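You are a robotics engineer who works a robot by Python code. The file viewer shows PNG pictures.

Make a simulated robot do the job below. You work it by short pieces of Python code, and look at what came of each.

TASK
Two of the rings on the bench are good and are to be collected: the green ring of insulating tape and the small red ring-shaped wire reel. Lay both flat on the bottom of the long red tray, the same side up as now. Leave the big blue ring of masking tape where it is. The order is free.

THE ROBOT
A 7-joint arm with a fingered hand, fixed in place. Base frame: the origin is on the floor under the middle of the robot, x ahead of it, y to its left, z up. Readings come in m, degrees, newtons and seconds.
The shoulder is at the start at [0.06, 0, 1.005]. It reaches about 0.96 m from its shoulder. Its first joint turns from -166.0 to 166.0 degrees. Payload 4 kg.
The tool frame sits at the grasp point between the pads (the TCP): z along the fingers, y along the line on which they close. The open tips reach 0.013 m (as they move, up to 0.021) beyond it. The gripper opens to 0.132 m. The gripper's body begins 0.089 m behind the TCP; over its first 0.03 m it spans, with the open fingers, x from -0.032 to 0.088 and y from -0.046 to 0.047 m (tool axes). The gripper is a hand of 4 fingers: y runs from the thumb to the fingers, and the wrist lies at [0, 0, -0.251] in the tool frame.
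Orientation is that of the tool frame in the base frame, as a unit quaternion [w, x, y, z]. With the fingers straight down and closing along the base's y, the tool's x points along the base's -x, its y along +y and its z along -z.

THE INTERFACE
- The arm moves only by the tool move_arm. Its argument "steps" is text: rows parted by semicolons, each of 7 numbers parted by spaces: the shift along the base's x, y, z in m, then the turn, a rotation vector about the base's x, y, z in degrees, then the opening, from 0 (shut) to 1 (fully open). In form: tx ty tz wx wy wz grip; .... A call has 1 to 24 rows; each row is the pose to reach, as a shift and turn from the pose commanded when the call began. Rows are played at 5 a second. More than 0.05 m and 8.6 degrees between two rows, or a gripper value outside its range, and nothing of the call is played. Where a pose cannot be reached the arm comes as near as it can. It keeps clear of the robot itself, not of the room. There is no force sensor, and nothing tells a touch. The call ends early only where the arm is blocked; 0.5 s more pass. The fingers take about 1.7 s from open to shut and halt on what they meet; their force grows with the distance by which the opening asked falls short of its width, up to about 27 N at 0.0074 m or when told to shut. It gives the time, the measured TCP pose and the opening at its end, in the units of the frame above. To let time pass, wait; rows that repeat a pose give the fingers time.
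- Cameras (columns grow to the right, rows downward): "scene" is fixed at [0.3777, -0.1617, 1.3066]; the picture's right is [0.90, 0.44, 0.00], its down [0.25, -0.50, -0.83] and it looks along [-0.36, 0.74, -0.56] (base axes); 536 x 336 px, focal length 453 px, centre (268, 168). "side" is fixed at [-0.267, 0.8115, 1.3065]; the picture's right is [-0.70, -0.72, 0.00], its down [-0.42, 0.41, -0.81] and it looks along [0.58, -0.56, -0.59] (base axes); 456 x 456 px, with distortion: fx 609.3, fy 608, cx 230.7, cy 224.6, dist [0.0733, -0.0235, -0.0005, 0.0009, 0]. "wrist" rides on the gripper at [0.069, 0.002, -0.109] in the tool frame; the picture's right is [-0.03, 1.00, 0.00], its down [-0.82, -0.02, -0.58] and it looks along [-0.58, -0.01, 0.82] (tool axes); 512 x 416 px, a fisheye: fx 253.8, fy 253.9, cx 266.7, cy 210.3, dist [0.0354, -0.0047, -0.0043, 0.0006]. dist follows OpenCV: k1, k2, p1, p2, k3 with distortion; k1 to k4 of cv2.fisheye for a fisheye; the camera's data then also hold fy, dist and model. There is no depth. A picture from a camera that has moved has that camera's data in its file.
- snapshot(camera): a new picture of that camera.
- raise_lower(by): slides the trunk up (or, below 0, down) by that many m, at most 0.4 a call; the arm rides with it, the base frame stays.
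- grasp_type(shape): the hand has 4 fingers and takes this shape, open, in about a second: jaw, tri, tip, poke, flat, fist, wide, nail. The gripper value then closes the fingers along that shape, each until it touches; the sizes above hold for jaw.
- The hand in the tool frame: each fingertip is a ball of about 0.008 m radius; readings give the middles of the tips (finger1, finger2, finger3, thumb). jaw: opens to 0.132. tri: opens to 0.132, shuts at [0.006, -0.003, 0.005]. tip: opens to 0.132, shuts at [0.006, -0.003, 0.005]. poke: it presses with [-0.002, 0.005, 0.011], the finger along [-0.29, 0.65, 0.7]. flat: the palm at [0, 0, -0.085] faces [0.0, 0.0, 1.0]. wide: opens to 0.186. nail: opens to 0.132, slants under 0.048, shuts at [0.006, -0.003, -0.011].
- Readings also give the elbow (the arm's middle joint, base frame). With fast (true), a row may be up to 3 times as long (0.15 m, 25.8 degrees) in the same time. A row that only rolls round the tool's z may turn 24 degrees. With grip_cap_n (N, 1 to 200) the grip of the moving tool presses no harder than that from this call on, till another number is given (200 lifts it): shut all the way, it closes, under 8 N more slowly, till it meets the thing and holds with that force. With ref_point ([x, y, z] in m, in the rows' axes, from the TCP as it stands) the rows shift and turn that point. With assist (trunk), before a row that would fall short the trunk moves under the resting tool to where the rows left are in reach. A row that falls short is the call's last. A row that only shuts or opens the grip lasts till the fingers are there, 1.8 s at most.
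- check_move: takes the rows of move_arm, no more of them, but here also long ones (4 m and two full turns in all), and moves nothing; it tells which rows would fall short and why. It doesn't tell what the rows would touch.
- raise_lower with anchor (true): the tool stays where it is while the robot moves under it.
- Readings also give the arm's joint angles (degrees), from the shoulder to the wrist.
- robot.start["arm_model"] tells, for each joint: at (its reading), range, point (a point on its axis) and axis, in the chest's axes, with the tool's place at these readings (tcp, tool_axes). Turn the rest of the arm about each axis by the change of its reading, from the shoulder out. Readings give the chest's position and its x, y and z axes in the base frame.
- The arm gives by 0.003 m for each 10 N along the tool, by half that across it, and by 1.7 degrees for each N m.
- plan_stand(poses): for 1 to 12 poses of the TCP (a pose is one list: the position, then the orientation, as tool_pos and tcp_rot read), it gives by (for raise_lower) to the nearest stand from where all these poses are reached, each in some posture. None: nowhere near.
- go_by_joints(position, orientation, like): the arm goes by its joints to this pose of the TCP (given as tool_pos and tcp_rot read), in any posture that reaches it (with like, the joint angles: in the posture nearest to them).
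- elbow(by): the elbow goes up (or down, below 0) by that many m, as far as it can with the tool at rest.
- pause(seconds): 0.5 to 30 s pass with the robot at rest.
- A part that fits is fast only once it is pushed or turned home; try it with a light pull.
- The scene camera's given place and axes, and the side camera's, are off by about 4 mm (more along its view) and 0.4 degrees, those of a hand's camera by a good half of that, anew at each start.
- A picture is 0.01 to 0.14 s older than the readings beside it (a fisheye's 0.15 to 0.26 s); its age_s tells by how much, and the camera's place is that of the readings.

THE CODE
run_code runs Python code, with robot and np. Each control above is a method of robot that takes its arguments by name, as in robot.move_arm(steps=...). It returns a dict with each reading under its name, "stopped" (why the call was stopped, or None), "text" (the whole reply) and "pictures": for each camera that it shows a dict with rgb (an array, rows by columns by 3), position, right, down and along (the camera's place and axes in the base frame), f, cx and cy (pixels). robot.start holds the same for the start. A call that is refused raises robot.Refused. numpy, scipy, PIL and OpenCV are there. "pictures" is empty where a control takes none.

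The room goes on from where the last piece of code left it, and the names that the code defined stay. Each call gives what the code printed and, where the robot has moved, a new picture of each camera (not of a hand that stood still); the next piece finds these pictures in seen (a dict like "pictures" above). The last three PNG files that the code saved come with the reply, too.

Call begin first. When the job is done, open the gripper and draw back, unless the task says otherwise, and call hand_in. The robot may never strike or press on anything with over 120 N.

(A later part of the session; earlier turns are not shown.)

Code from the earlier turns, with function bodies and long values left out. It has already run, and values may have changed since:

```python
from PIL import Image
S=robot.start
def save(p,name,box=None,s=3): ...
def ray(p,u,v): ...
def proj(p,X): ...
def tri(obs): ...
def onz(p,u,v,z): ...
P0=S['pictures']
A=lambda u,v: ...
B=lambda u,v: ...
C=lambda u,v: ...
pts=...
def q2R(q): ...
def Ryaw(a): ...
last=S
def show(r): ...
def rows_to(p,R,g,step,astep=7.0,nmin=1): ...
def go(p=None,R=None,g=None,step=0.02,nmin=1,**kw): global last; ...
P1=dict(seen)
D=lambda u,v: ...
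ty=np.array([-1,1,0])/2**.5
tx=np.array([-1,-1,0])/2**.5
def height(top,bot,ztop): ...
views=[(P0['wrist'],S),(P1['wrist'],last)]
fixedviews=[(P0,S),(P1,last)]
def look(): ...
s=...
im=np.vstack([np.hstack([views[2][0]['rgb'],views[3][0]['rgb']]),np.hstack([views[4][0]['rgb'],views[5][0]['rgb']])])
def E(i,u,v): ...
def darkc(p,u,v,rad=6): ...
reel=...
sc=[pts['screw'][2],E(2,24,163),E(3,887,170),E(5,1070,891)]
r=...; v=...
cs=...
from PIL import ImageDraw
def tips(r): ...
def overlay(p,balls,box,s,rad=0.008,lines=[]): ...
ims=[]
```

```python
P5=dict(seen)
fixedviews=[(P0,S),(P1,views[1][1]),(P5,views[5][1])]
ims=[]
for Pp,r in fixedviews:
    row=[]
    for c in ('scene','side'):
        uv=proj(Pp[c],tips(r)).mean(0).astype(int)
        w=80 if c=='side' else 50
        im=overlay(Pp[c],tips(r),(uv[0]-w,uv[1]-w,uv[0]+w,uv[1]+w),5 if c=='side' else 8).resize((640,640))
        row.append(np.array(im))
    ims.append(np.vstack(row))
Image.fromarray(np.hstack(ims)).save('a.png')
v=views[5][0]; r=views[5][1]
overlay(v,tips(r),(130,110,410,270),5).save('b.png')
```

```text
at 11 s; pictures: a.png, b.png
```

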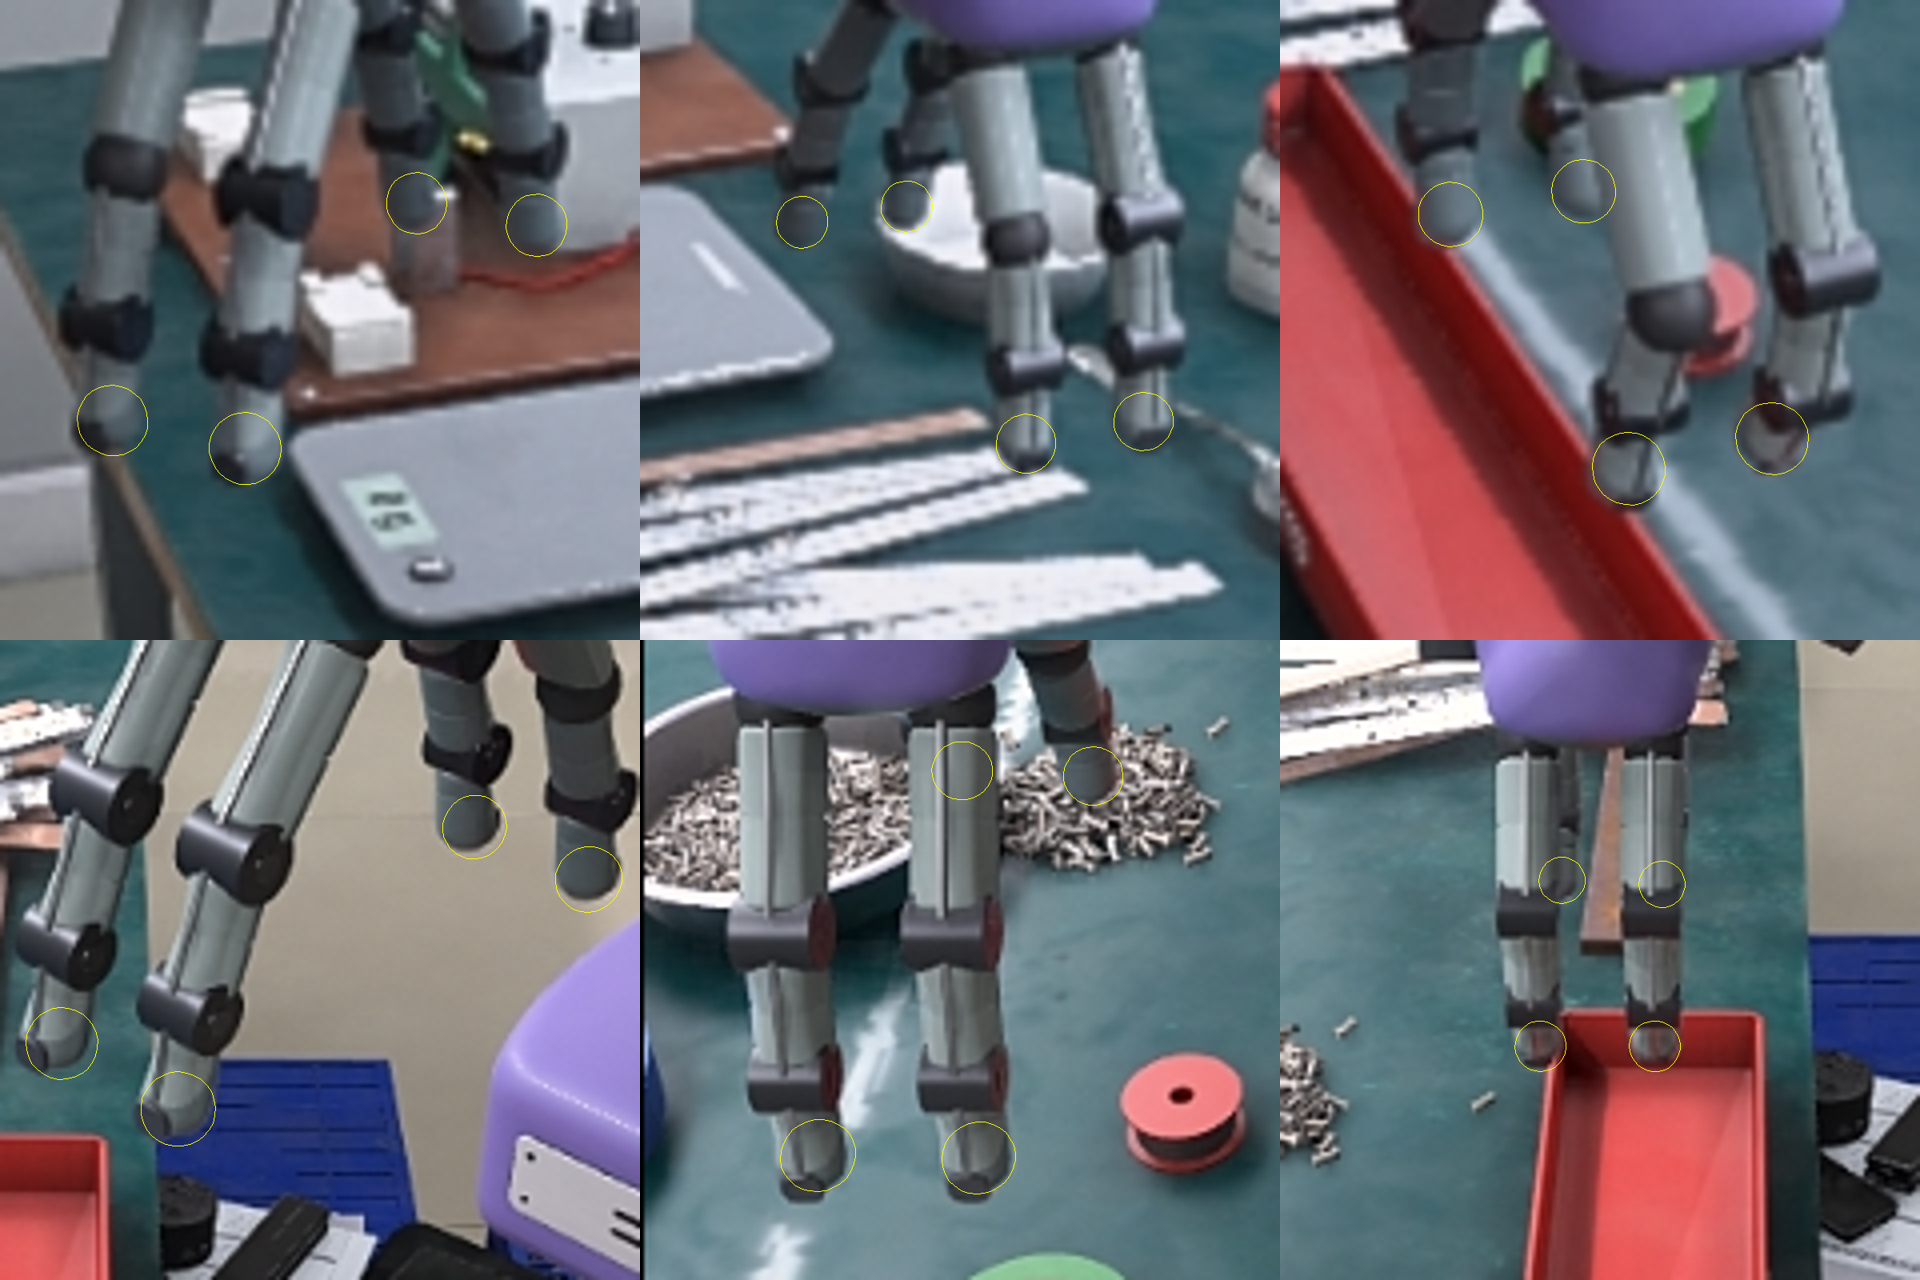

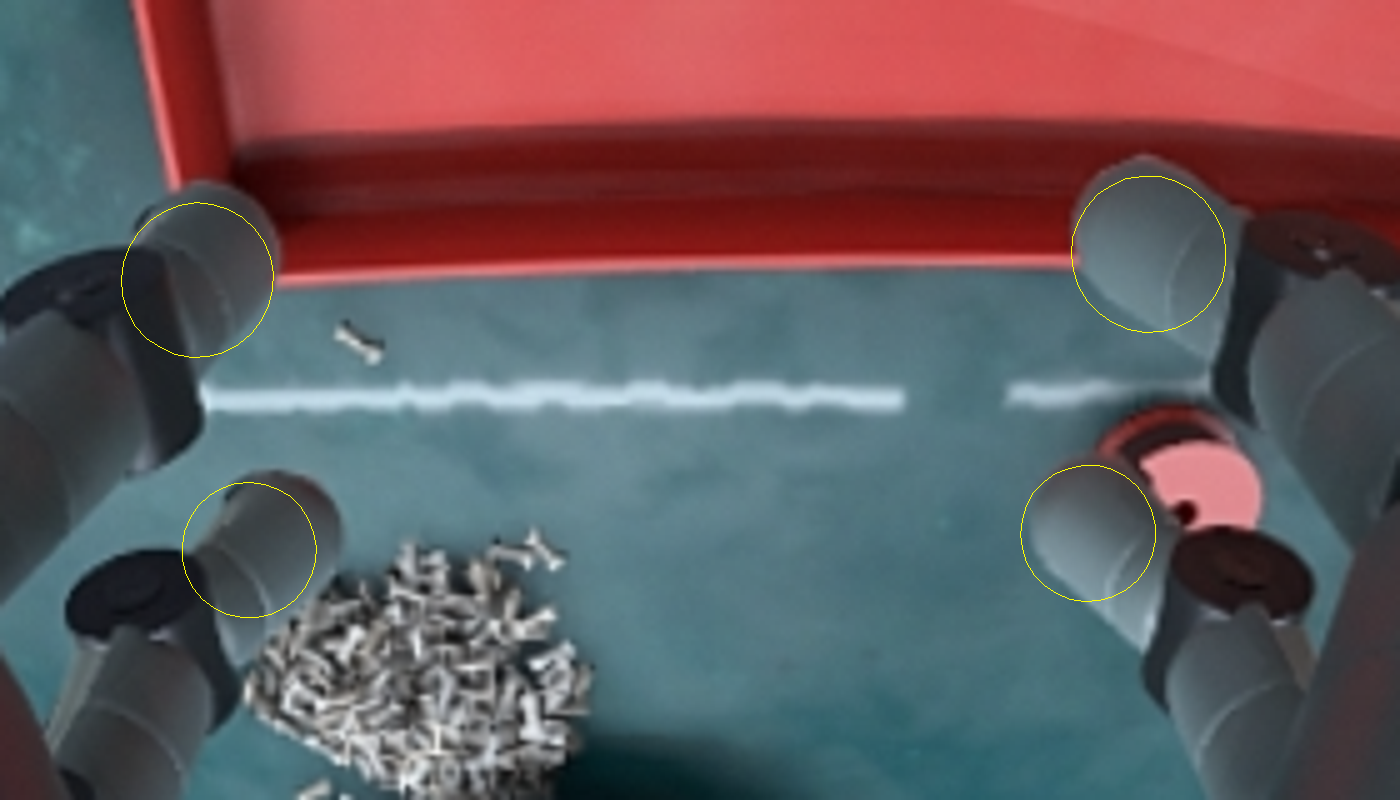

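```python
G=np.array([0.1735,0.5925])
r=go([*G,0.85],Ryaw(45),0.62)
for g_ in (0.53,0.40,0.30,0.54):
    go(g=g_); show(robot.pause(seconds=0.5))
r=go([*G,0.80],step=0.01)
r=robot.pause(seconds=0.5); show(r)
```

```text
{'stopped': None, 'time_s': 14.1, 'tool_pos': [0.175, 0.5902, 0.8501], 'tcp_rot': [-0.001, -0.382, 0.924, -0.001], 'gripper_width': 0.0815, 'fingertips': [[0.018, 0.0495, 0.0049], [-0.0181, 0.0486, 0.0059], [-0.0171, -0.0499, 0.0045], [0.0177, -0.0481, 0.0048]], 'joint angles': [-70.8, 47.6, 14.6, 72.1, -12.3, 61.8, -48.3], 'elbow': [0.1518, 0.2821, 1.2267]}
{'stopped': None, 'time_s': 15.2, 'tool_pos': [0.1752, 0.5901, 0.85], 'tcp_rot': [-0.001, -0.382, 0.924, 0.0], 'gripper_width': 0.0687, 'fingertips': [[0.0178, 0.0419, 0.0053], [-0.0182, 0.0418, 0.0048], [-0.018, -0.0419, 0.0051], [0.0181, -0.0424, 0.0045]], 'joint angles': [-70.8, 47.5, 14.6, 72.3, -12.3, 61.6, -48.3], 'elbow': [0.1518, 0.2821, 1.2267]}
{'stopped': None, 'time_s': 15.7, 'tool_pos': [0.1752, 0.5901, 0.85], 'tcp_rot': [-0.001, -0.382, 0.924, 0.0], 'gripper_width': 0.0696, 'fingertips': [[0.0178, 0.0433, 0.0045], [-0.0183, 0.0429, 0.0051], [-0.0179, -0.0431, 0.005], [0.0181, -0.0424, 0.0045]], 'joint angles': [-70.8, 47.5, 14.6, 72.3, -12.3, 61.6, -48.3], 'elbow': [0.1518, 0.2821, 1.2267]}
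{'stopped': None, 'time_s': 16.8, 'tool_pos': [0.1752, 0.5901, 0.85], 'tcp_rot': [-0.001, -0.382, 0.924, 0.0], 'gripper_width': 0.0542, 'fingertips': [[0.0176, 0.0341, 0.005], [-0.0176, 0.0348, 0.0047], [-0.0179, -0.0335, 0.0055], [0.0172, -0.0356, 0.0055]], 'joint angles': [-70.8, 47.5, 14.6, 72.3, -12.3, 61.6, -48.3], 'elbow': [0.1518, 0.2821, 1.2267]}
{'stopped': None, 'time_s': 17.3, 'tool_pos': [0.1752, 0.5901, 0.85], 'tcp_rot': [-0.001, -0.382, 0.924, 0.0], 'gripper_width': 0.0542, 'fingertips': [[0.0176, 0.0341, 0.005], [-0.0176, 0.0348, 0.0047], [-0.0179, -0.0335, 0.0055], [0.0172, -0.0356, 0.0055]], 'joint angles': [-70.8, 47.5, 14.6, 72.3, -12.3, 61.6, -48.3], 'elbow': [0.1518, 0.2821, 1.2267]}
{'stopped': None, 'time_s': 18.5, 'tool_pos': [0.1752, 0.5901, 0.85], 'tcp_rot': [-0.001, -0.382, 0.924, 0.0], 'gripper_width': 0.0399, 'fingertips': [[0.0186, 0.0267, 0.0051], [-0.0175, 0.0274, 0.0048], [-0.0183, -0.0267, 0.0052], [0.018, -0.0276, 0.0055]], 'joint angles': [-70.8, 47.5, 14.6, 72.3, -12.3, 61.6, -48.3], 'elbow': [0.1518, 0.2821, 1.2267]}
{'stopped': None, 'time_s': 19.0, 'tool_pos': [0.1752, 0.5901, 0.85], 'tcp_rot': [-0.001, -0.382, 0.924, 0.0], 'gripper_width': 0.0391, 'fingertips': [[0.018, 0.0284, 0.0054], [-0.0177, 0.0284, 0.0048], [-0.0178, -0.0284, 0.0046], [0.018, -0.0276, 0.0055]], 'joint angles': [-70.8, 47.5, 14.6, 72.3, -12.3, 61.6, -48.3], 'elbow': [0.1518, 0.2821, 1.2267]}
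{'stopped': None, 'time_s': 19.8, 'tool_pos': [0.1752, 0.5901, 0.85], 'tcp_rot': [-0.001, -0.382, 0.924, 0.0], 'gripper_width': 0.0703, 'fingertips': [[0.0177, 0.0429, 0.0049], [-0.0184, 0.0432, 0.0046], [-0.0177, -0.0432, 0.0053], [0.0187, -0.0444, 0.0041]], 'joint angles': [-70.8, 47.5, 14.6, 72.3, -12.3, 61.6, -48.3], 'elbow': [0.1518, 0.2821, 1.2267]}
{'stopped': None, 'time_s': 20.3, 'tool_pos': [0.1752, 0.5901, 0.85], 'tcp_rot': [-0.001, -0.382, 0.924, 0.0], 'gripper_width': 0.0705, 'fingertips': [[0.0177, 0.0429, 0.0049], [-0.0184, 0.0432, 0.0046], [-0.0177, -0.0432, 0.0053], [0.0187, -0.0444, 0.0041]], 'joint angles': [-70.8, 47.5, 14.6, 72.3, -12.3, 61.6, -48.3], 'elbow': [0.1518, 0.2821, 1.2267]}
{'stopped': None, 'time_s': 21.8, 'tool_pos': [0.1742, 0.5912, 0.8003], 'tcp_rot': [-0.001, -0.382, 0.924, 0.0], 'gripper_width': 0.0705, 'fingertips': [[0.0177, 0.0429, 0.0049], [-0.0184, 0.0432, 0.0046], [-0.0177, -0.0432, 0.0053], [0.0187, -0.0444, 0.0041]], 'joint angles': [-71.0, 51.5, 14.1, 74.0, -13.3, 56.1, -47.5], 'elbow': [0.1544, 0.2947, 1.2059]}
{'stopped': None, 'time_s': 22.3, 'tool_pos': [0.1741, 0.5912, 0.8004], 'tcp_rot': [-0.001, -0.382, 0.924, 0.0], 'gripper_width': 0.0705, 'fingertips': [[0.0177, 0.0429, 0.0049], [-0.0184, 0.0432, 0.0046], [-0.0177, -0.0432, 0.0053], [0.0187, -0.0444, 0.0041]], 'joint angles': [-71.0, 51.5, 14.1, 74.0, -13.3, 56.1, -47.5], 'elbow': [0.1544, 0.2947, 1.2059]}
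at 22 s; pictures: scene, wrist, side
```

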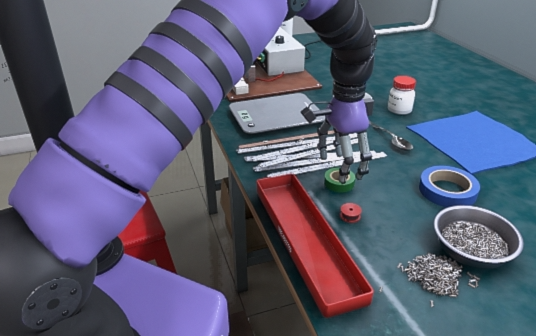

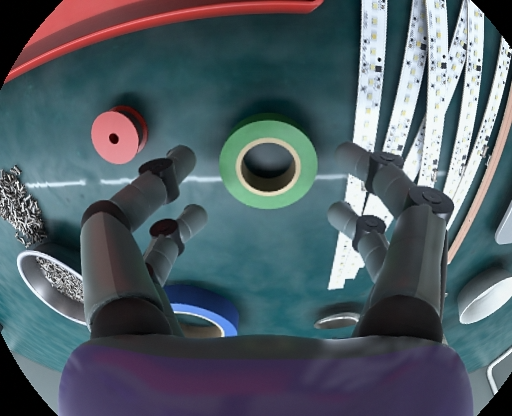

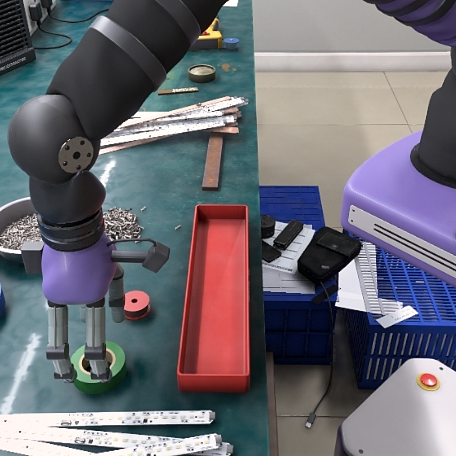

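```python
def circ(c,r,z):
    t=np.linspace(0,2*np.pi,60); return np.stack([c[0]+r*np.cos(t),c[1]+r*np.sin(t),z+0*t],1)
overlay(seen['wrist'],tips(r),(150,90,390,260),5,lines=[circ(G,0.0305,0.770),circ(G,0.0305,0.751)]).save('a.png')
overlay(seen['side'],tips(r),(30,280,170,410),6,lines=[circ(G,0.0305,0.770),circ(G,0.0305,0.751)]).save('b.png')
```

```text
at 22 s; pictures: a.png, b.png
```

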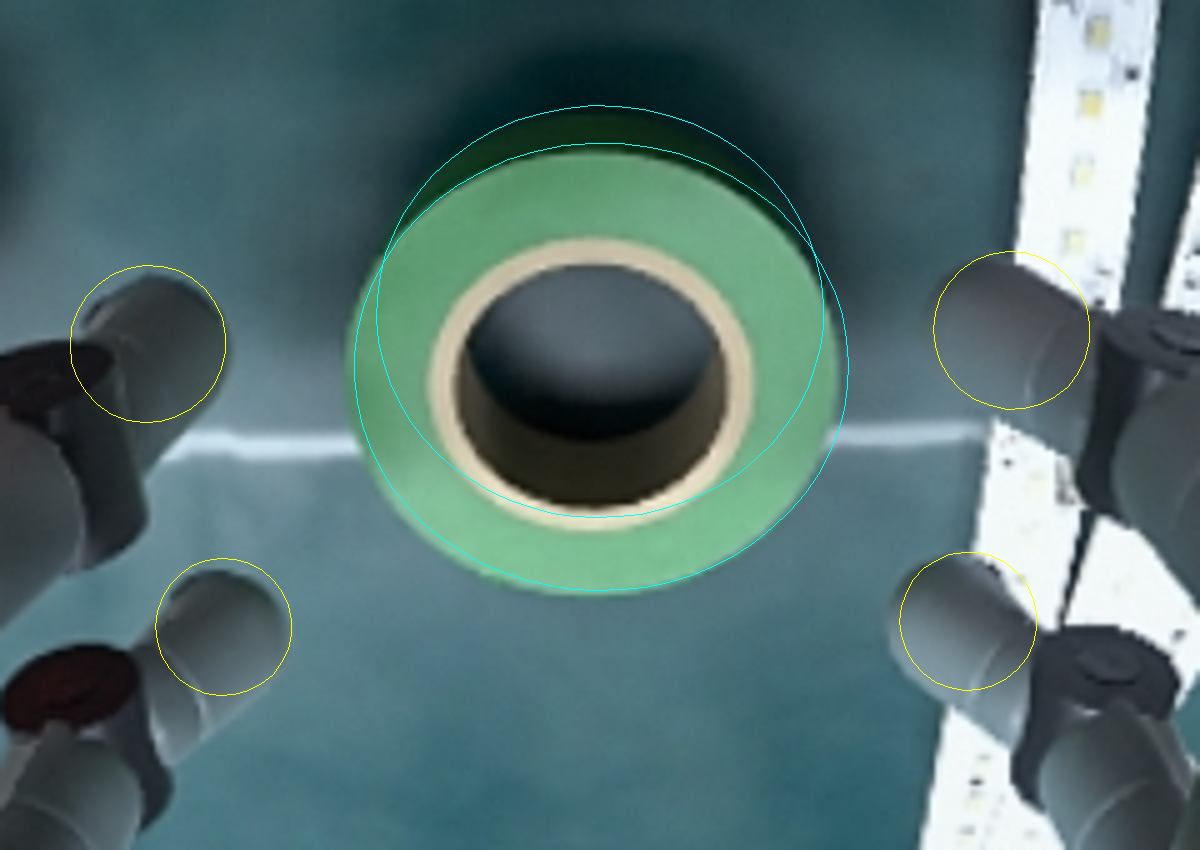

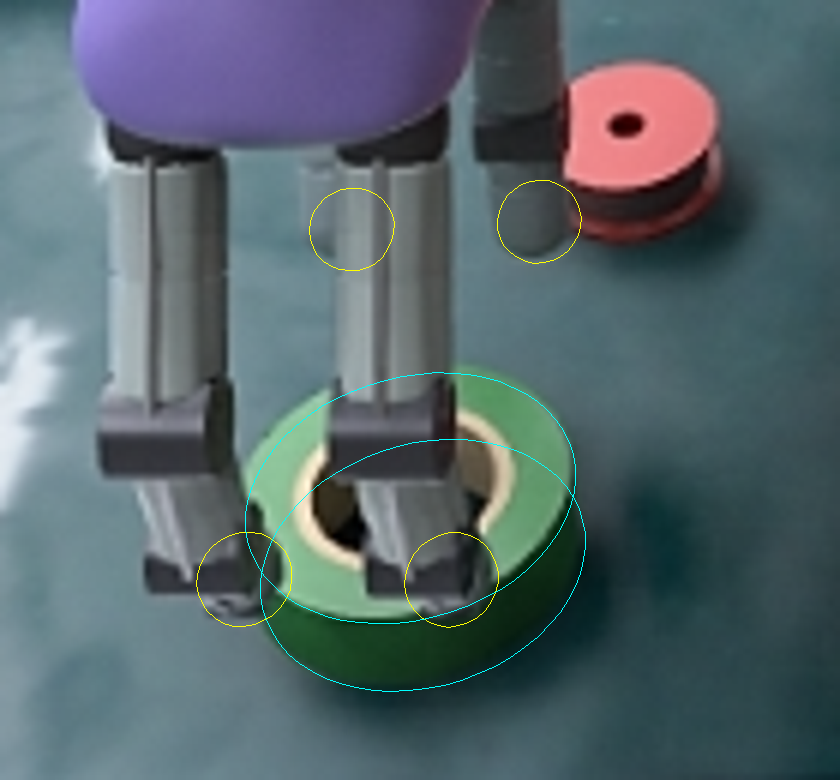

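```python
r=go([0.1737,0.5925,0.7665],step=0.006)
r=robot.pause(seconds=0.5); show(r)
```

```text
{'stopped': None, 'time_s': 23.8, 'tool_pos': [0.1749, 0.5937, 0.7676], 'tcp_rot': [0.0, -0.382, 0.924, 0.0], 'gripper_width': 0.0705, 'fingertips': [[0.0177, 0.0429, 0.0049], [-0.0184, 0.0432, 0.0046], [-0.0177, -0.0432, 0.0053], [0.0187, -0.0444, 0.0041]], 'joint angles': [-71.2, 54.6, 13.7, 74.1, -14.1, 53.0, -47.1], 'elbow': [0.1549, 0.3061, 1.1878]}
{'stopped': None, 'time_s': 24.3, 'tool_pos': [0.1747, 0.5936, 0.7677], 'tcp_rot': [-0.001, -0.382, 0.924, 0.0], 'gripper_width': 0.0705, 'fingertips': [[0.0177, 0.0429, 0.0049], [-0.0184, 0.0432, 0.0046], [-0.0177, -0.0432, 0.0053], [0.0187, -0.0444, 0.0041]], 'joint angles': [-71.3, 54.6, 13.7, 74.1, -14.0, 52.9, -47.1], 'elbow': [0.1549, 0.3061, 1.1878]}
at 24 s; pictures: scene, wrist, side
```

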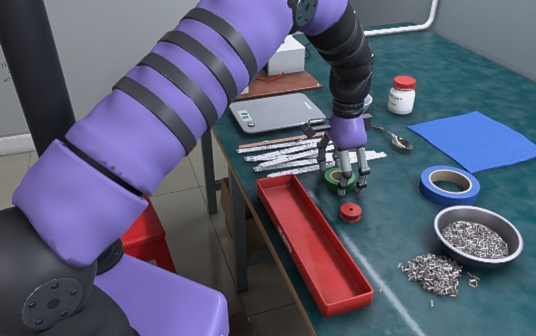

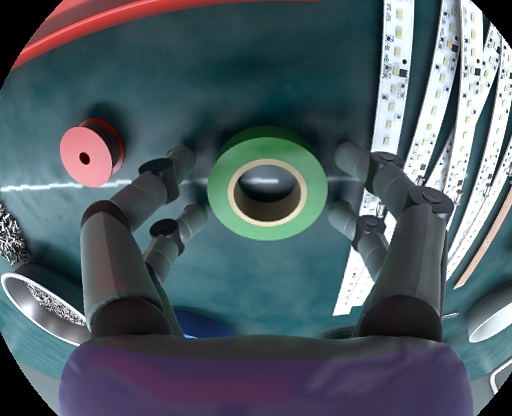

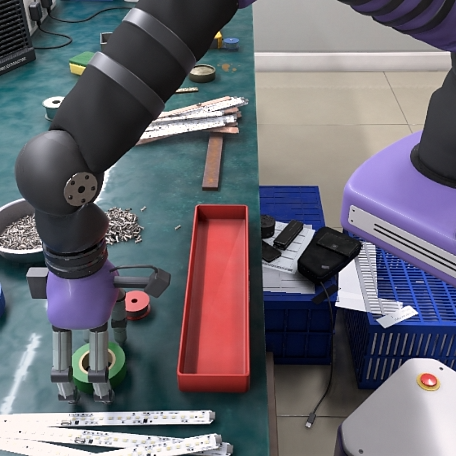

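```python
r=go([0.1733,0.592,0.765],step=0.006)
r=go(g=0.30,grip_cap_n=10)
r=robot.pause(seconds=1.0); show(r)
grasp_g=r
```

```text
{'stopped': None, 'time_s': 24.8, 'tool_pos': [0.1745, 0.5923, 0.766], 'tcp_rot': [-0.001, -0.382, 0.924, 0.0], 'gripper_width': 0.0705, 'fingertips': [[0.0177, 0.0429, 0.0049], [-0.0184, 0.0432, 0.0046], [-0.0177, -0.0432, 0.0053], [0.0187, -0.0444, 0.0041]], 'joint angles': [-71.3, 54.6, 13.7, 74.3, -14.1, 52.7, -47.0], 'elbow': [0.1549, 0.3061, 1.1878]}
{'stopped': None, 'time_s': 26.0, 'tool_pos': [0.1745, 0.5923, 0.7658], 'tcp_rot': [-0.001, -0.382, 0.924, 0.0], 'gripper_width': 0.0445, 'fingertips': [[0.0182, 0.03, 0.0041], [-0.0178, 0.0284, 0.0041], [-0.0172, -0.0311, 0.0052], [0.0194, -0.0277, 0.0044]], 'joint angles': [-71.3, 54.6, 13.7, 74.3, -14.1, 52.7, -47.0], 'elbow': [0.1549, 0.3061, 1.1878]}
{'stopped': None, 'time_s': 27.0, 'tool_pos': [0.1745, 0.5923, 0.7659], 'tcp_rot': [-0.001, -0.382, 0.924, 0.0], 'gripper_width': 0.0445, 'fingertips': [[0.0182, 0.03, 0.0041], [-0.0183, 0.0288, 0.0042], [-0.0172, -0.0311, 0.0052], [0.0194, -0.0277, 0.0044]], 'joint angles': [-71.3, 54.6, 13.7, 74.3, -14.1, 52.7, -47.0], 'elbow': [0.1549, 0.3061, 1.1878]}
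at 27 s; pictures: scene, wrist, side
```

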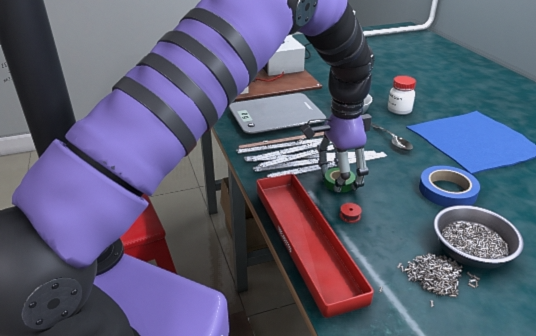

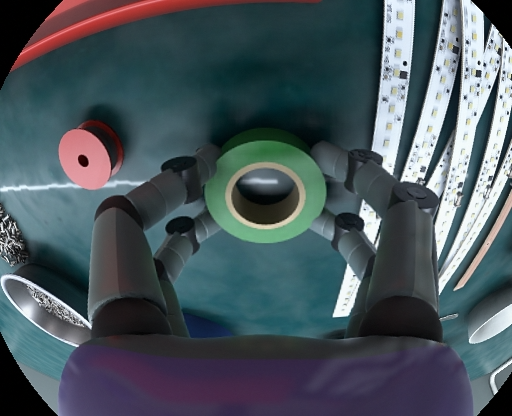

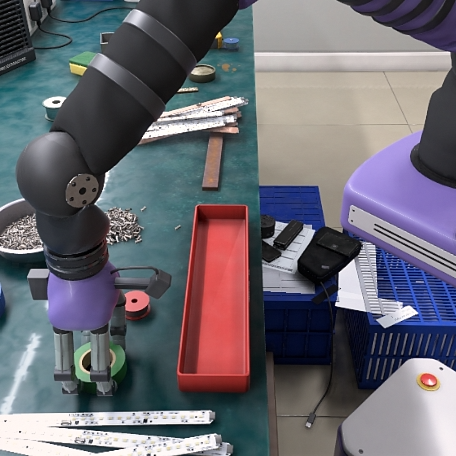

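```python
Pg=dict(seen)
overlay(seen['wrist'],tips(r),(150,90,390,260),5,lines=[circ(G,0.0305,0.770),circ(G,0.0305,0.751)]).save('a.png')
overlay(seen['side'],tips(r),(30,290,170,420),6,lines=[]).save('b.png')
overlay(seen['scene'],tips(r),(300,140,390,230),9,lines=[]).save('c.png')
```

```text
at 27 s; pictures: a.png, b.png, c.png
```

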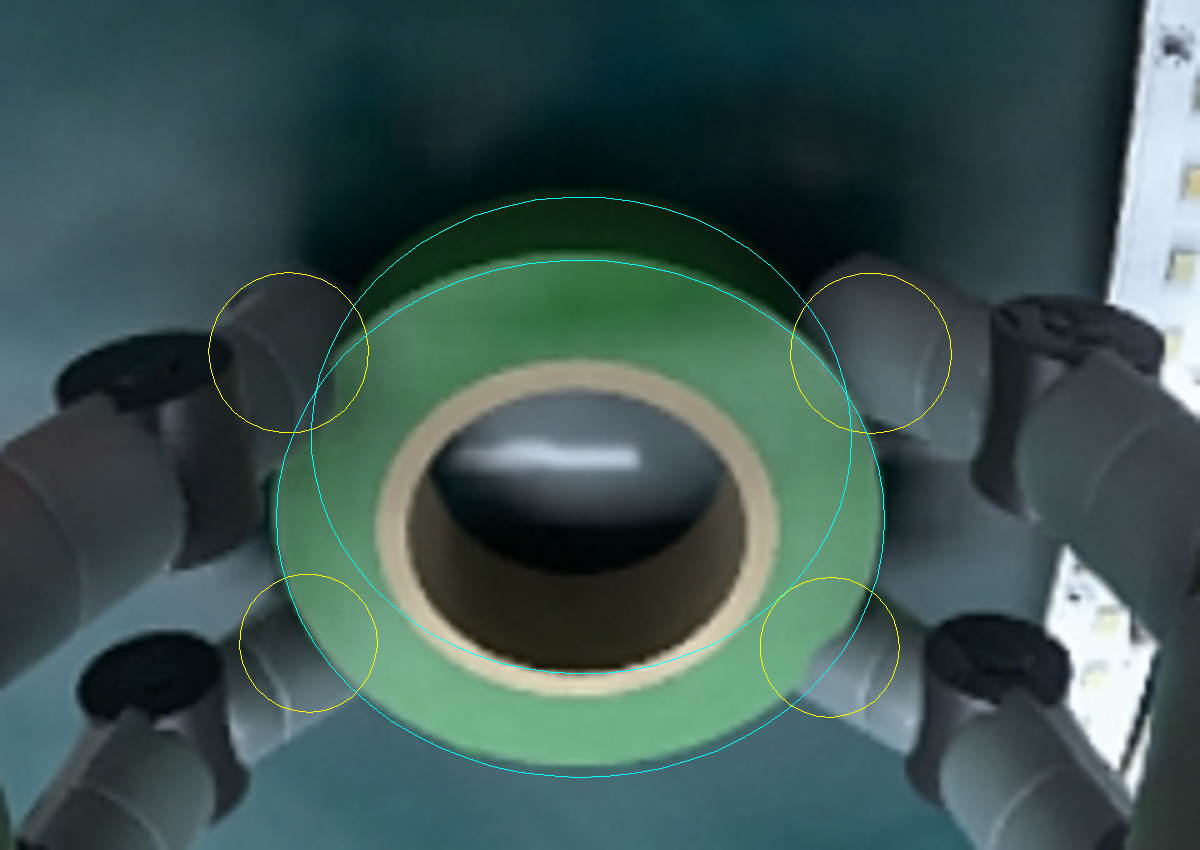

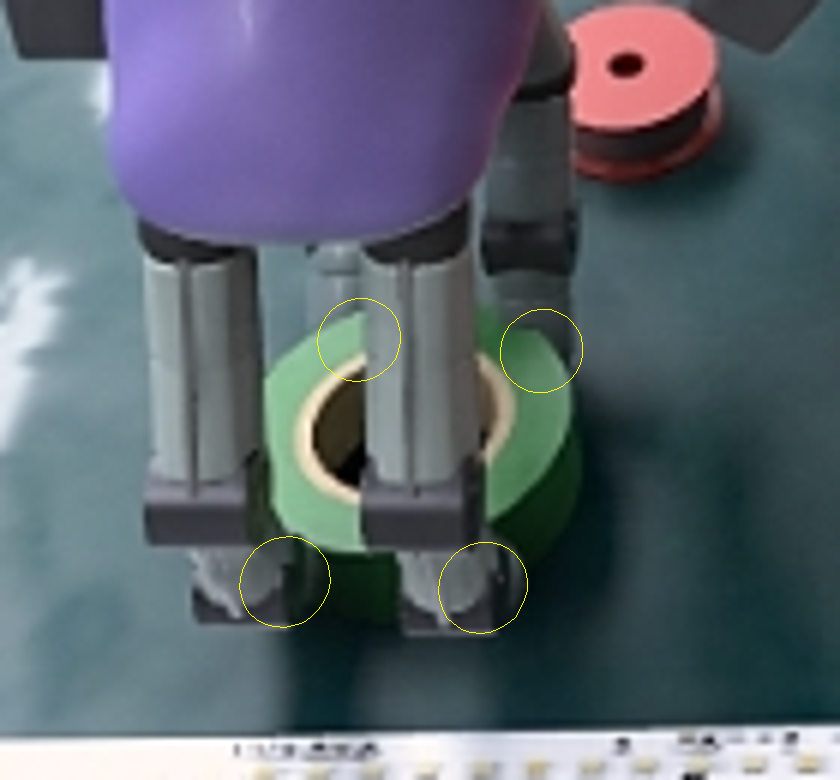

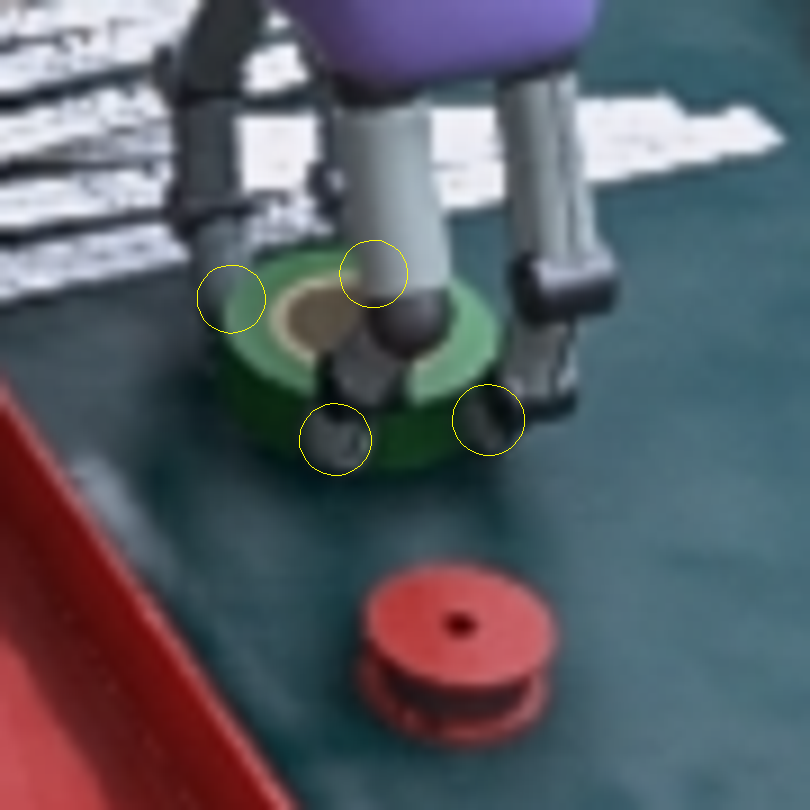

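```python
r=go([0.1733,0.592,0.785],step=0.004)
r=go([0.1733,0.592,0.83],step=0.01)
r=robot.pause(seconds=0.5); show(r)
```

```text
{'stopped': None, 'time_s': 28.6, 'tool_pos': [0.1726, 0.5926, 0.7873], 'tcp_rot': [-0.001, -0.382, 0.924, 0.0], 'gripper_width': 0.0444, 'fingertips': [[0.0182, 0.03, 0.0041], [-0.0183, 0.0288, 0.0042], [-0.0172, -0.0311, 0.0052], [0.0194, -0.0277, 0.0044]], 'joint angles': [-71.2, 52.7, 14.1, 74.2, -13.8, 54.8, -47.0], 'elbow': [0.1542, 0.3004, 1.2024]}
{'stopped': None, 'time_s': 30.0, 'tool_pos': [0.1733, 0.5916, 0.8302], 'tcp_rot': [-0.001, -0.382, 0.924, 0.0], 'gripper_width': 0.0442, 'fingertips': [[0.0182, 0.03, 0.0041], [-0.0183, 0.0288, 0.0042], [-0.0172, -0.0311, 0.0052], [0.0194, -0.0277, 0.0044]], 'joint angles': [-70.7, 49.2, 15.0, 73.1, -13.2, 59.3, -47.6], 'elbow': [0.1514, 0.2863, 1.2177]}
{'stopped': None, 'time_s': 30.5, 'tool_pos': [0.1732, 0.5916, 0.83], 'tcp_rot': [-0.001, -0.382, 0.924, 0.0], 'gripper_width': 0.0442, 'fingertips': [[0.0182, 0.03, 0.0041], [-0.0183, 0.0288, 0.0042], [-0.0172, -0.0311, 0.0052], [0.0194, -0.0277, 0.0044]], 'joint angles': [-70.7, 49.3, 15.0, 73.1, -13.2, 59.4, -47.6], 'elbow': [0.1475, 0.2898, 1.2172]}
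at 31 s; pictures: scene, wrist, side
```

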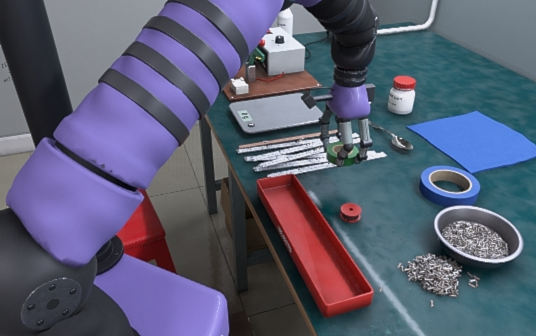

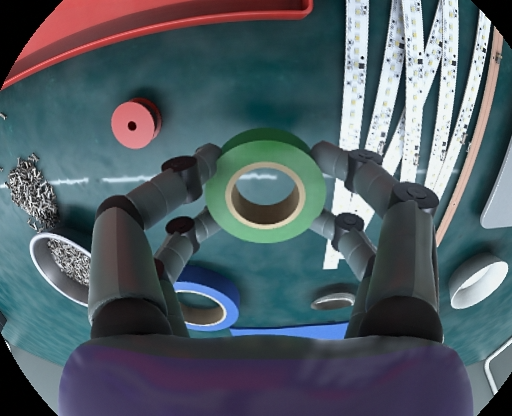

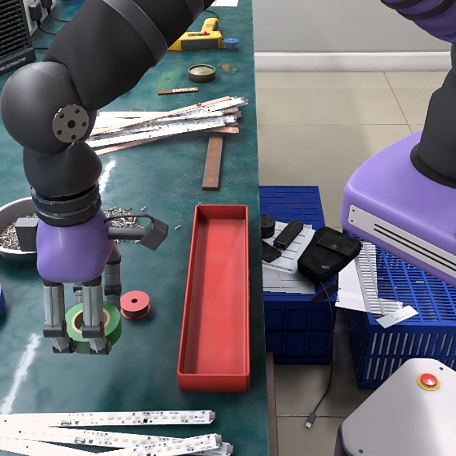

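```python
TC=np.array([0.1755,0.4024]); TG=TC+0.06*ty[:2]
r=go([*TG,0.83],step=0.012)
r=go([*TG,0.803],step=0.007)
r=robot.pause(seconds=0.7); show(r)
```

```text
{'stopped': None, 'time_s': 33.6, 'tool_pos': [0.1328, 0.4452, 0.8308], 'tcp_rot': [-0.001, -0.382, 0.924, 0.0], 'gripper_width': 0.0386, 'fingertips': [[0.018, 0.0276, 0.0053], [-0.0183, 0.0288, 0.0042], [-0.0181, -0.028, 0.0054], [0.0185, -0.0277, 0.0051]], 'joint angles': [-68.8, 29.5, 15.1, 111.4, -11.4, 40.5, -44.3], 'elbow': [0.1275, 0.1998, 1.3092]}
{'stopped': None, 'time_s': 34.7, 'tool_pos': [0.1337, 0.4436, 0.8028], 'tcp_rot': [-0.001, -0.382, 0.924, -0.001], 'gripper_width': 0.0386, 'fingertips': [[0.018, 0.0276, 0.0053], [-0.0183, 0.0288, 0.0042], [-0.0181, -0.028, 0.0054], [0.0185, -0.0277, 0.0051]], 'joint angles': [-69.4, 32.5, 14.2, 112.4, -12.8, 36.7, -43.2], 'elbow': [0.134, 0.2171, 1.2988]}
{'stopped': None, 'time_s': 35.4, 'tool_pos': [0.1338, 0.4438, 0.8032], 'tcp_rot': [-0.001, -0.382, 0.924, 0.0], 'gripper_width': 0.0386, 'fingertips': [[0.018, 0.0276, 0.0053], [-0.0183, 0.0288, 0.0042], [-0.0181, -0.028, 0.0054], [0.0185, -0.0277, 0.0051]], 'joint angles': [-69.4, 32.5, 14.2, 112.4, -12.8, 36.7, -43.2], 'elbow': [0.134, 0.2171, 1.2988]}
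at 35 s; pictures: scene, wrist, side
```

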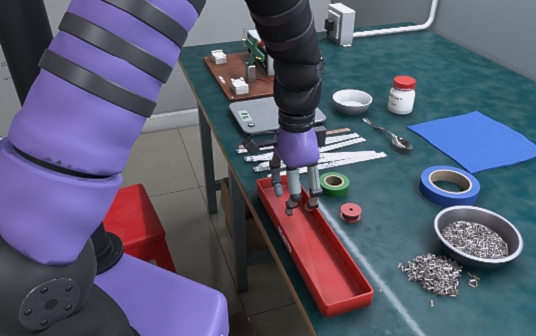

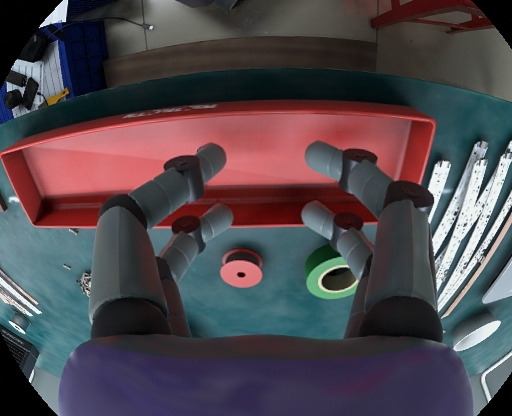

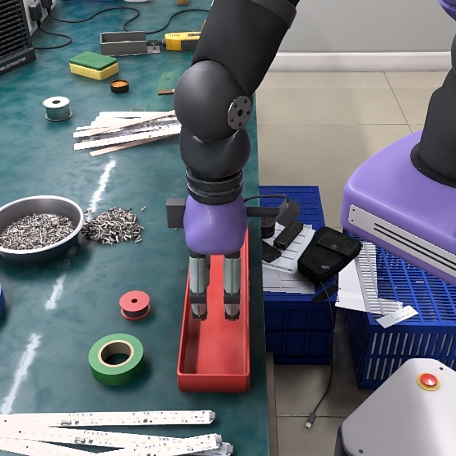

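```python
Pd=dict(seen)
save(Pd['side'],'b.png',(60,270,200,410),7)
save(Pd['scene'],'c.png',(300,150,390,240),9)
r=go([*TG,0.85],step=0.012)
r=go(g=0.62)
```

```text
{'stopped': None, 'time_s': 36.6, 'tool_pos': [0.1331, 0.4444, 0.851], 'tcp_rot': [-0.001, -0.382, 0.924, 0.0], 'gripper_width': 0.0386, 'fingertips': [[0.018, 0.0276, 0.0053], [-0.0183, 0.0288, 0.0042], [-0.0181, -0.028, 0.0054], [0.0185, -0.0277, 0.0051]], 'joint angles': [-67.7, 27.2, 16.3, 110.9, -10.8, 43.4, -44.8], 'elbow': [0.125, 0.1919, 1.318]}
{'stopped': None, 'time_s': 37.6, 'tool_pos': [0.1331, 0.4446, 0.8508], 'tcp_rot': [-0.001, -0.382, 0.924, 0.0], 'gripper_width': 0.0809, 'fingertips': [[0.0183, 0.0495, 0.005], [-0.0187, 0.0494, 0.006], [-0.0177, -0.0498, 0.005], [0.0191, -0.0482, 0.0051]], 'joint angles': [-67.7, 27.3, 16.3, 110.8, -10.8, 43.4, -44.8], 'elbow': [0.125, 0.1919, 1.318]}
at 38 s; pictures: scene, wrist, side, b.png, c.png
```

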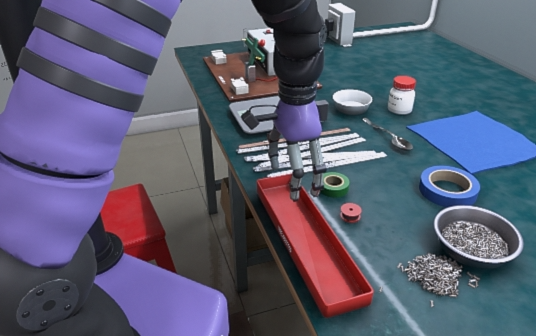

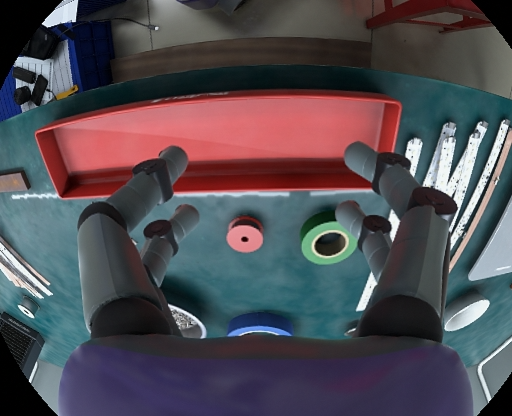

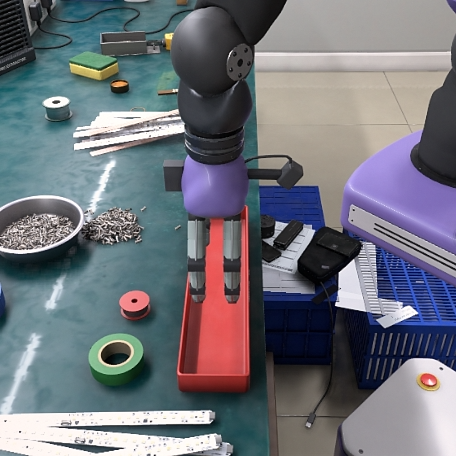

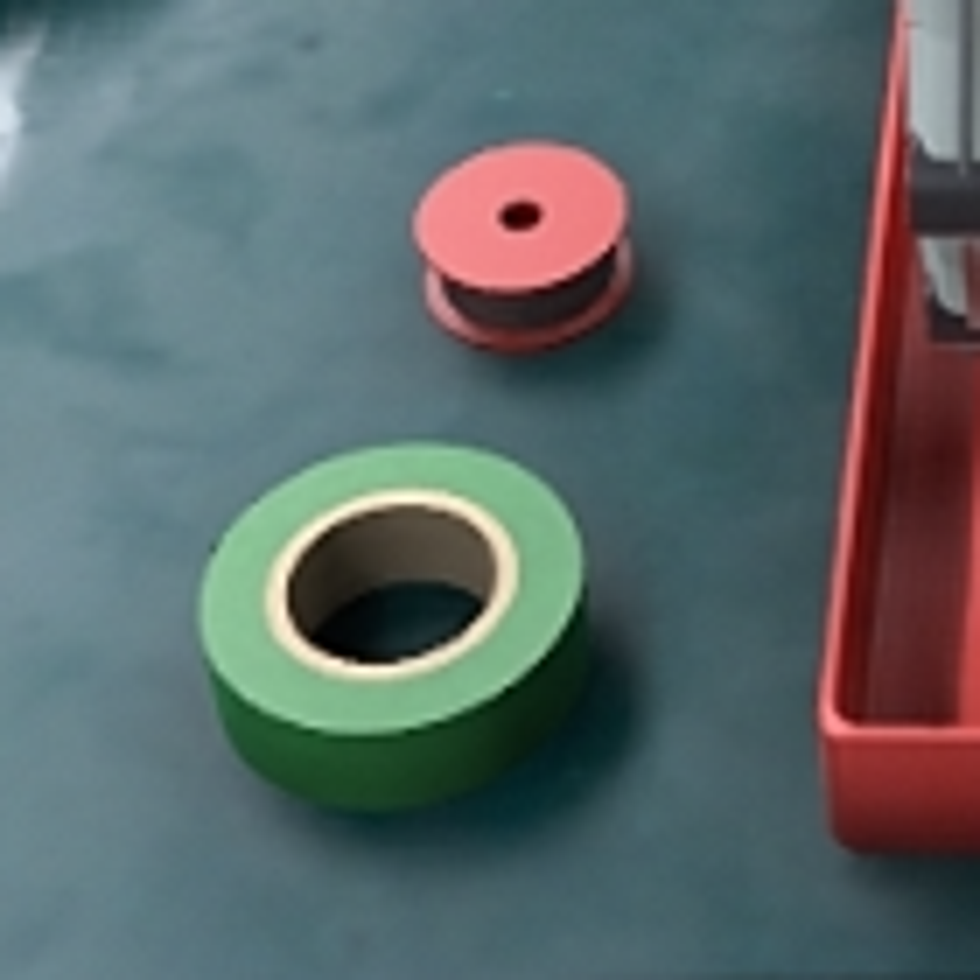

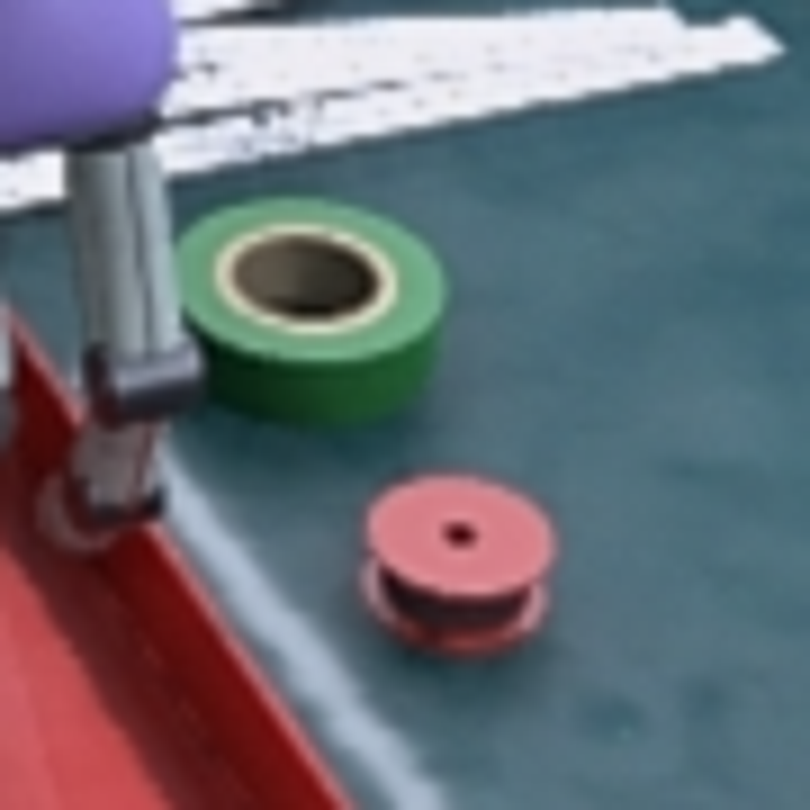

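```python
X,e=tri([(Pd['side'],60+392/7-.5,270+584/7-.5),(Pd['scene'],300+307/9-.5,150+277/9-.5)])
print(X,e,'shift',X-np.array([0.1742,0.5927,0.7712]))
d=(X-np.array([0.1742,0.5927,0.7712]))[:2]
path=TG-np.array([0.1733,0.592]); path/=np.linalg.norm(path)
print('along path',d@path,'across',np.cross(path,d))
G2=G+d
r=go([*G2,0.85],step=0.02)
r=go([*G2,0.80],step=0.01)
r=robot.pause(seconds=0.7); show(r)
```

```text
[0.1693 0.5709 0.7707] [0.0007, 0.0007] shift [-0.0049 -0.0218 -0.0005]
along path 0.022288864709779612 across 0.0010241932385517032
{'stopped': None, 'time_s': 39.5, 'tool_pos': [0.1685, 0.5711, 0.8482], 'tcp_rot': [-0.001, -0.382, 0.924, -0.001], 'gripper_width': 0.0808, 'fingertips': [[0.0183, 0.0495, 0.005], [-0.0187, 0.0494, 0.006], [-0.0177, -0.0498, 0.005], [0.0191, -0.0482, 0.0051]], 'joint angles': [-70.5, 44.5, 14.4, 78.9, -11.8, 58.3, -47.8], 'elbow': [0.1433, 0.2719, 1.24]}
{'stopped': None, 'time_s': 40.9, 'tool_pos': [0.1676, 0.5702, 0.7998], 'tcp_rot': [0.001, -0.382, 0.924, 0.0], 'gripper_width': 0.0808, 'fingertips': [[0.0183, 0.0495, 0.005], [-0.0187, 0.0494, 0.006], [-0.0177, -0.0498, 0.005], [0.0191, -0.0482, 0.0051]], 'joint angles': [-70.8, 48.3, 13.8, 80.9, -13.0, 52.5, -46.8], 'elbow': [0.1518, 0.285, 1.2234]}
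{'stopped': None, 'time_s': 41.6, 'tool_pos': [0.1674, 0.5703, 0.7993], 'tcp_rot': [0.001, -0.383, 0.924, 0.0], 'gripper_width': 0.0808, 'fingertips': [[0.0183, 0.0495, 0.005], [-0.0187, 0.0494, 0.006], [-0.0177, -0.0498, 0.005], [0.0191, -0.0482, 0.0051]], 'joint angles': [-70.8, 48.3, 13.8, 80.9, -13.0, 52.4, -46.8], 'elbow': [0.1518, 0.285, 1.2234]}
at 42 s; pictures: scene, wrist, side
```

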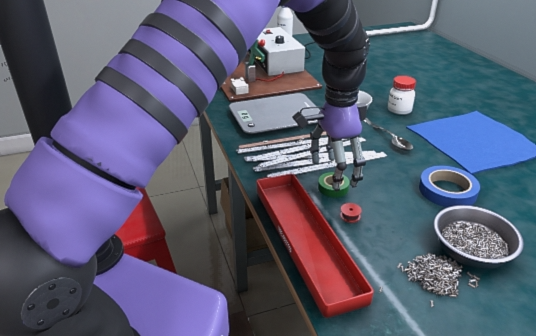

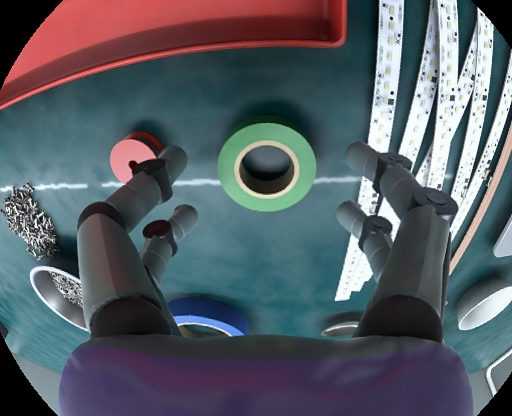

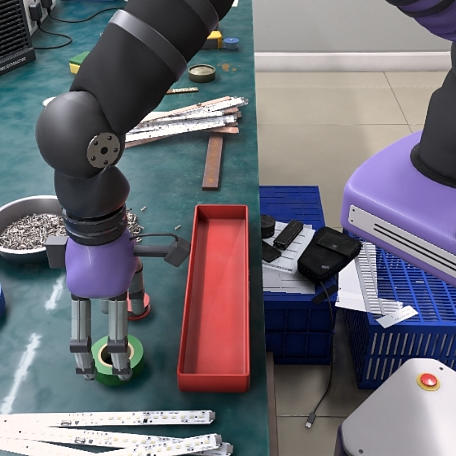

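```python
from scipy.ndimage import gaussian_filter, map_coordinates
def ortho(p,c,z,half=0.036,n=480):
    a=np.linspace(-half,half,n); U,V=np.meshgrid(a,a)
    X=np.array([c[0],c[1],z])+U.reshape(-1,1)*ty-V.reshape(-1,1)*tx
    uv=proj(p,X)
    return np.stack([map_coordinates(p['rgb'][...,k].astype(float),[uv[:,1],uv[:,0]],order=3).reshape(n,n) for k in range(3)],-1)
P7=dict(seen)
L=[ortho(views[2][0],G,0.77),ortho(Pg['wrist'],G,0.77),ortho(P7['wrist'],G2,0.77)]
top=np.hstack(L).clip(0,255)
hp=np.hstack([np.repeat((128+10*(gaussian_filter(l[...,1],3)-gaussian_filter(l[...,1],20)))[...,None],3,2) for l in L]).clip(0,255)
Image.fromarray(np.vstack([top,hp]).astype(np.uint8)).save('a.png')
overlay(seen['wrist'],tips(r),(150,90,390,260),5,lines=[circ(G2,0.0305,0.770),circ(G2,0.0305,0.751)]).save('b.png')
```

```text
at 42 s; pictures: a.png, b.png
```

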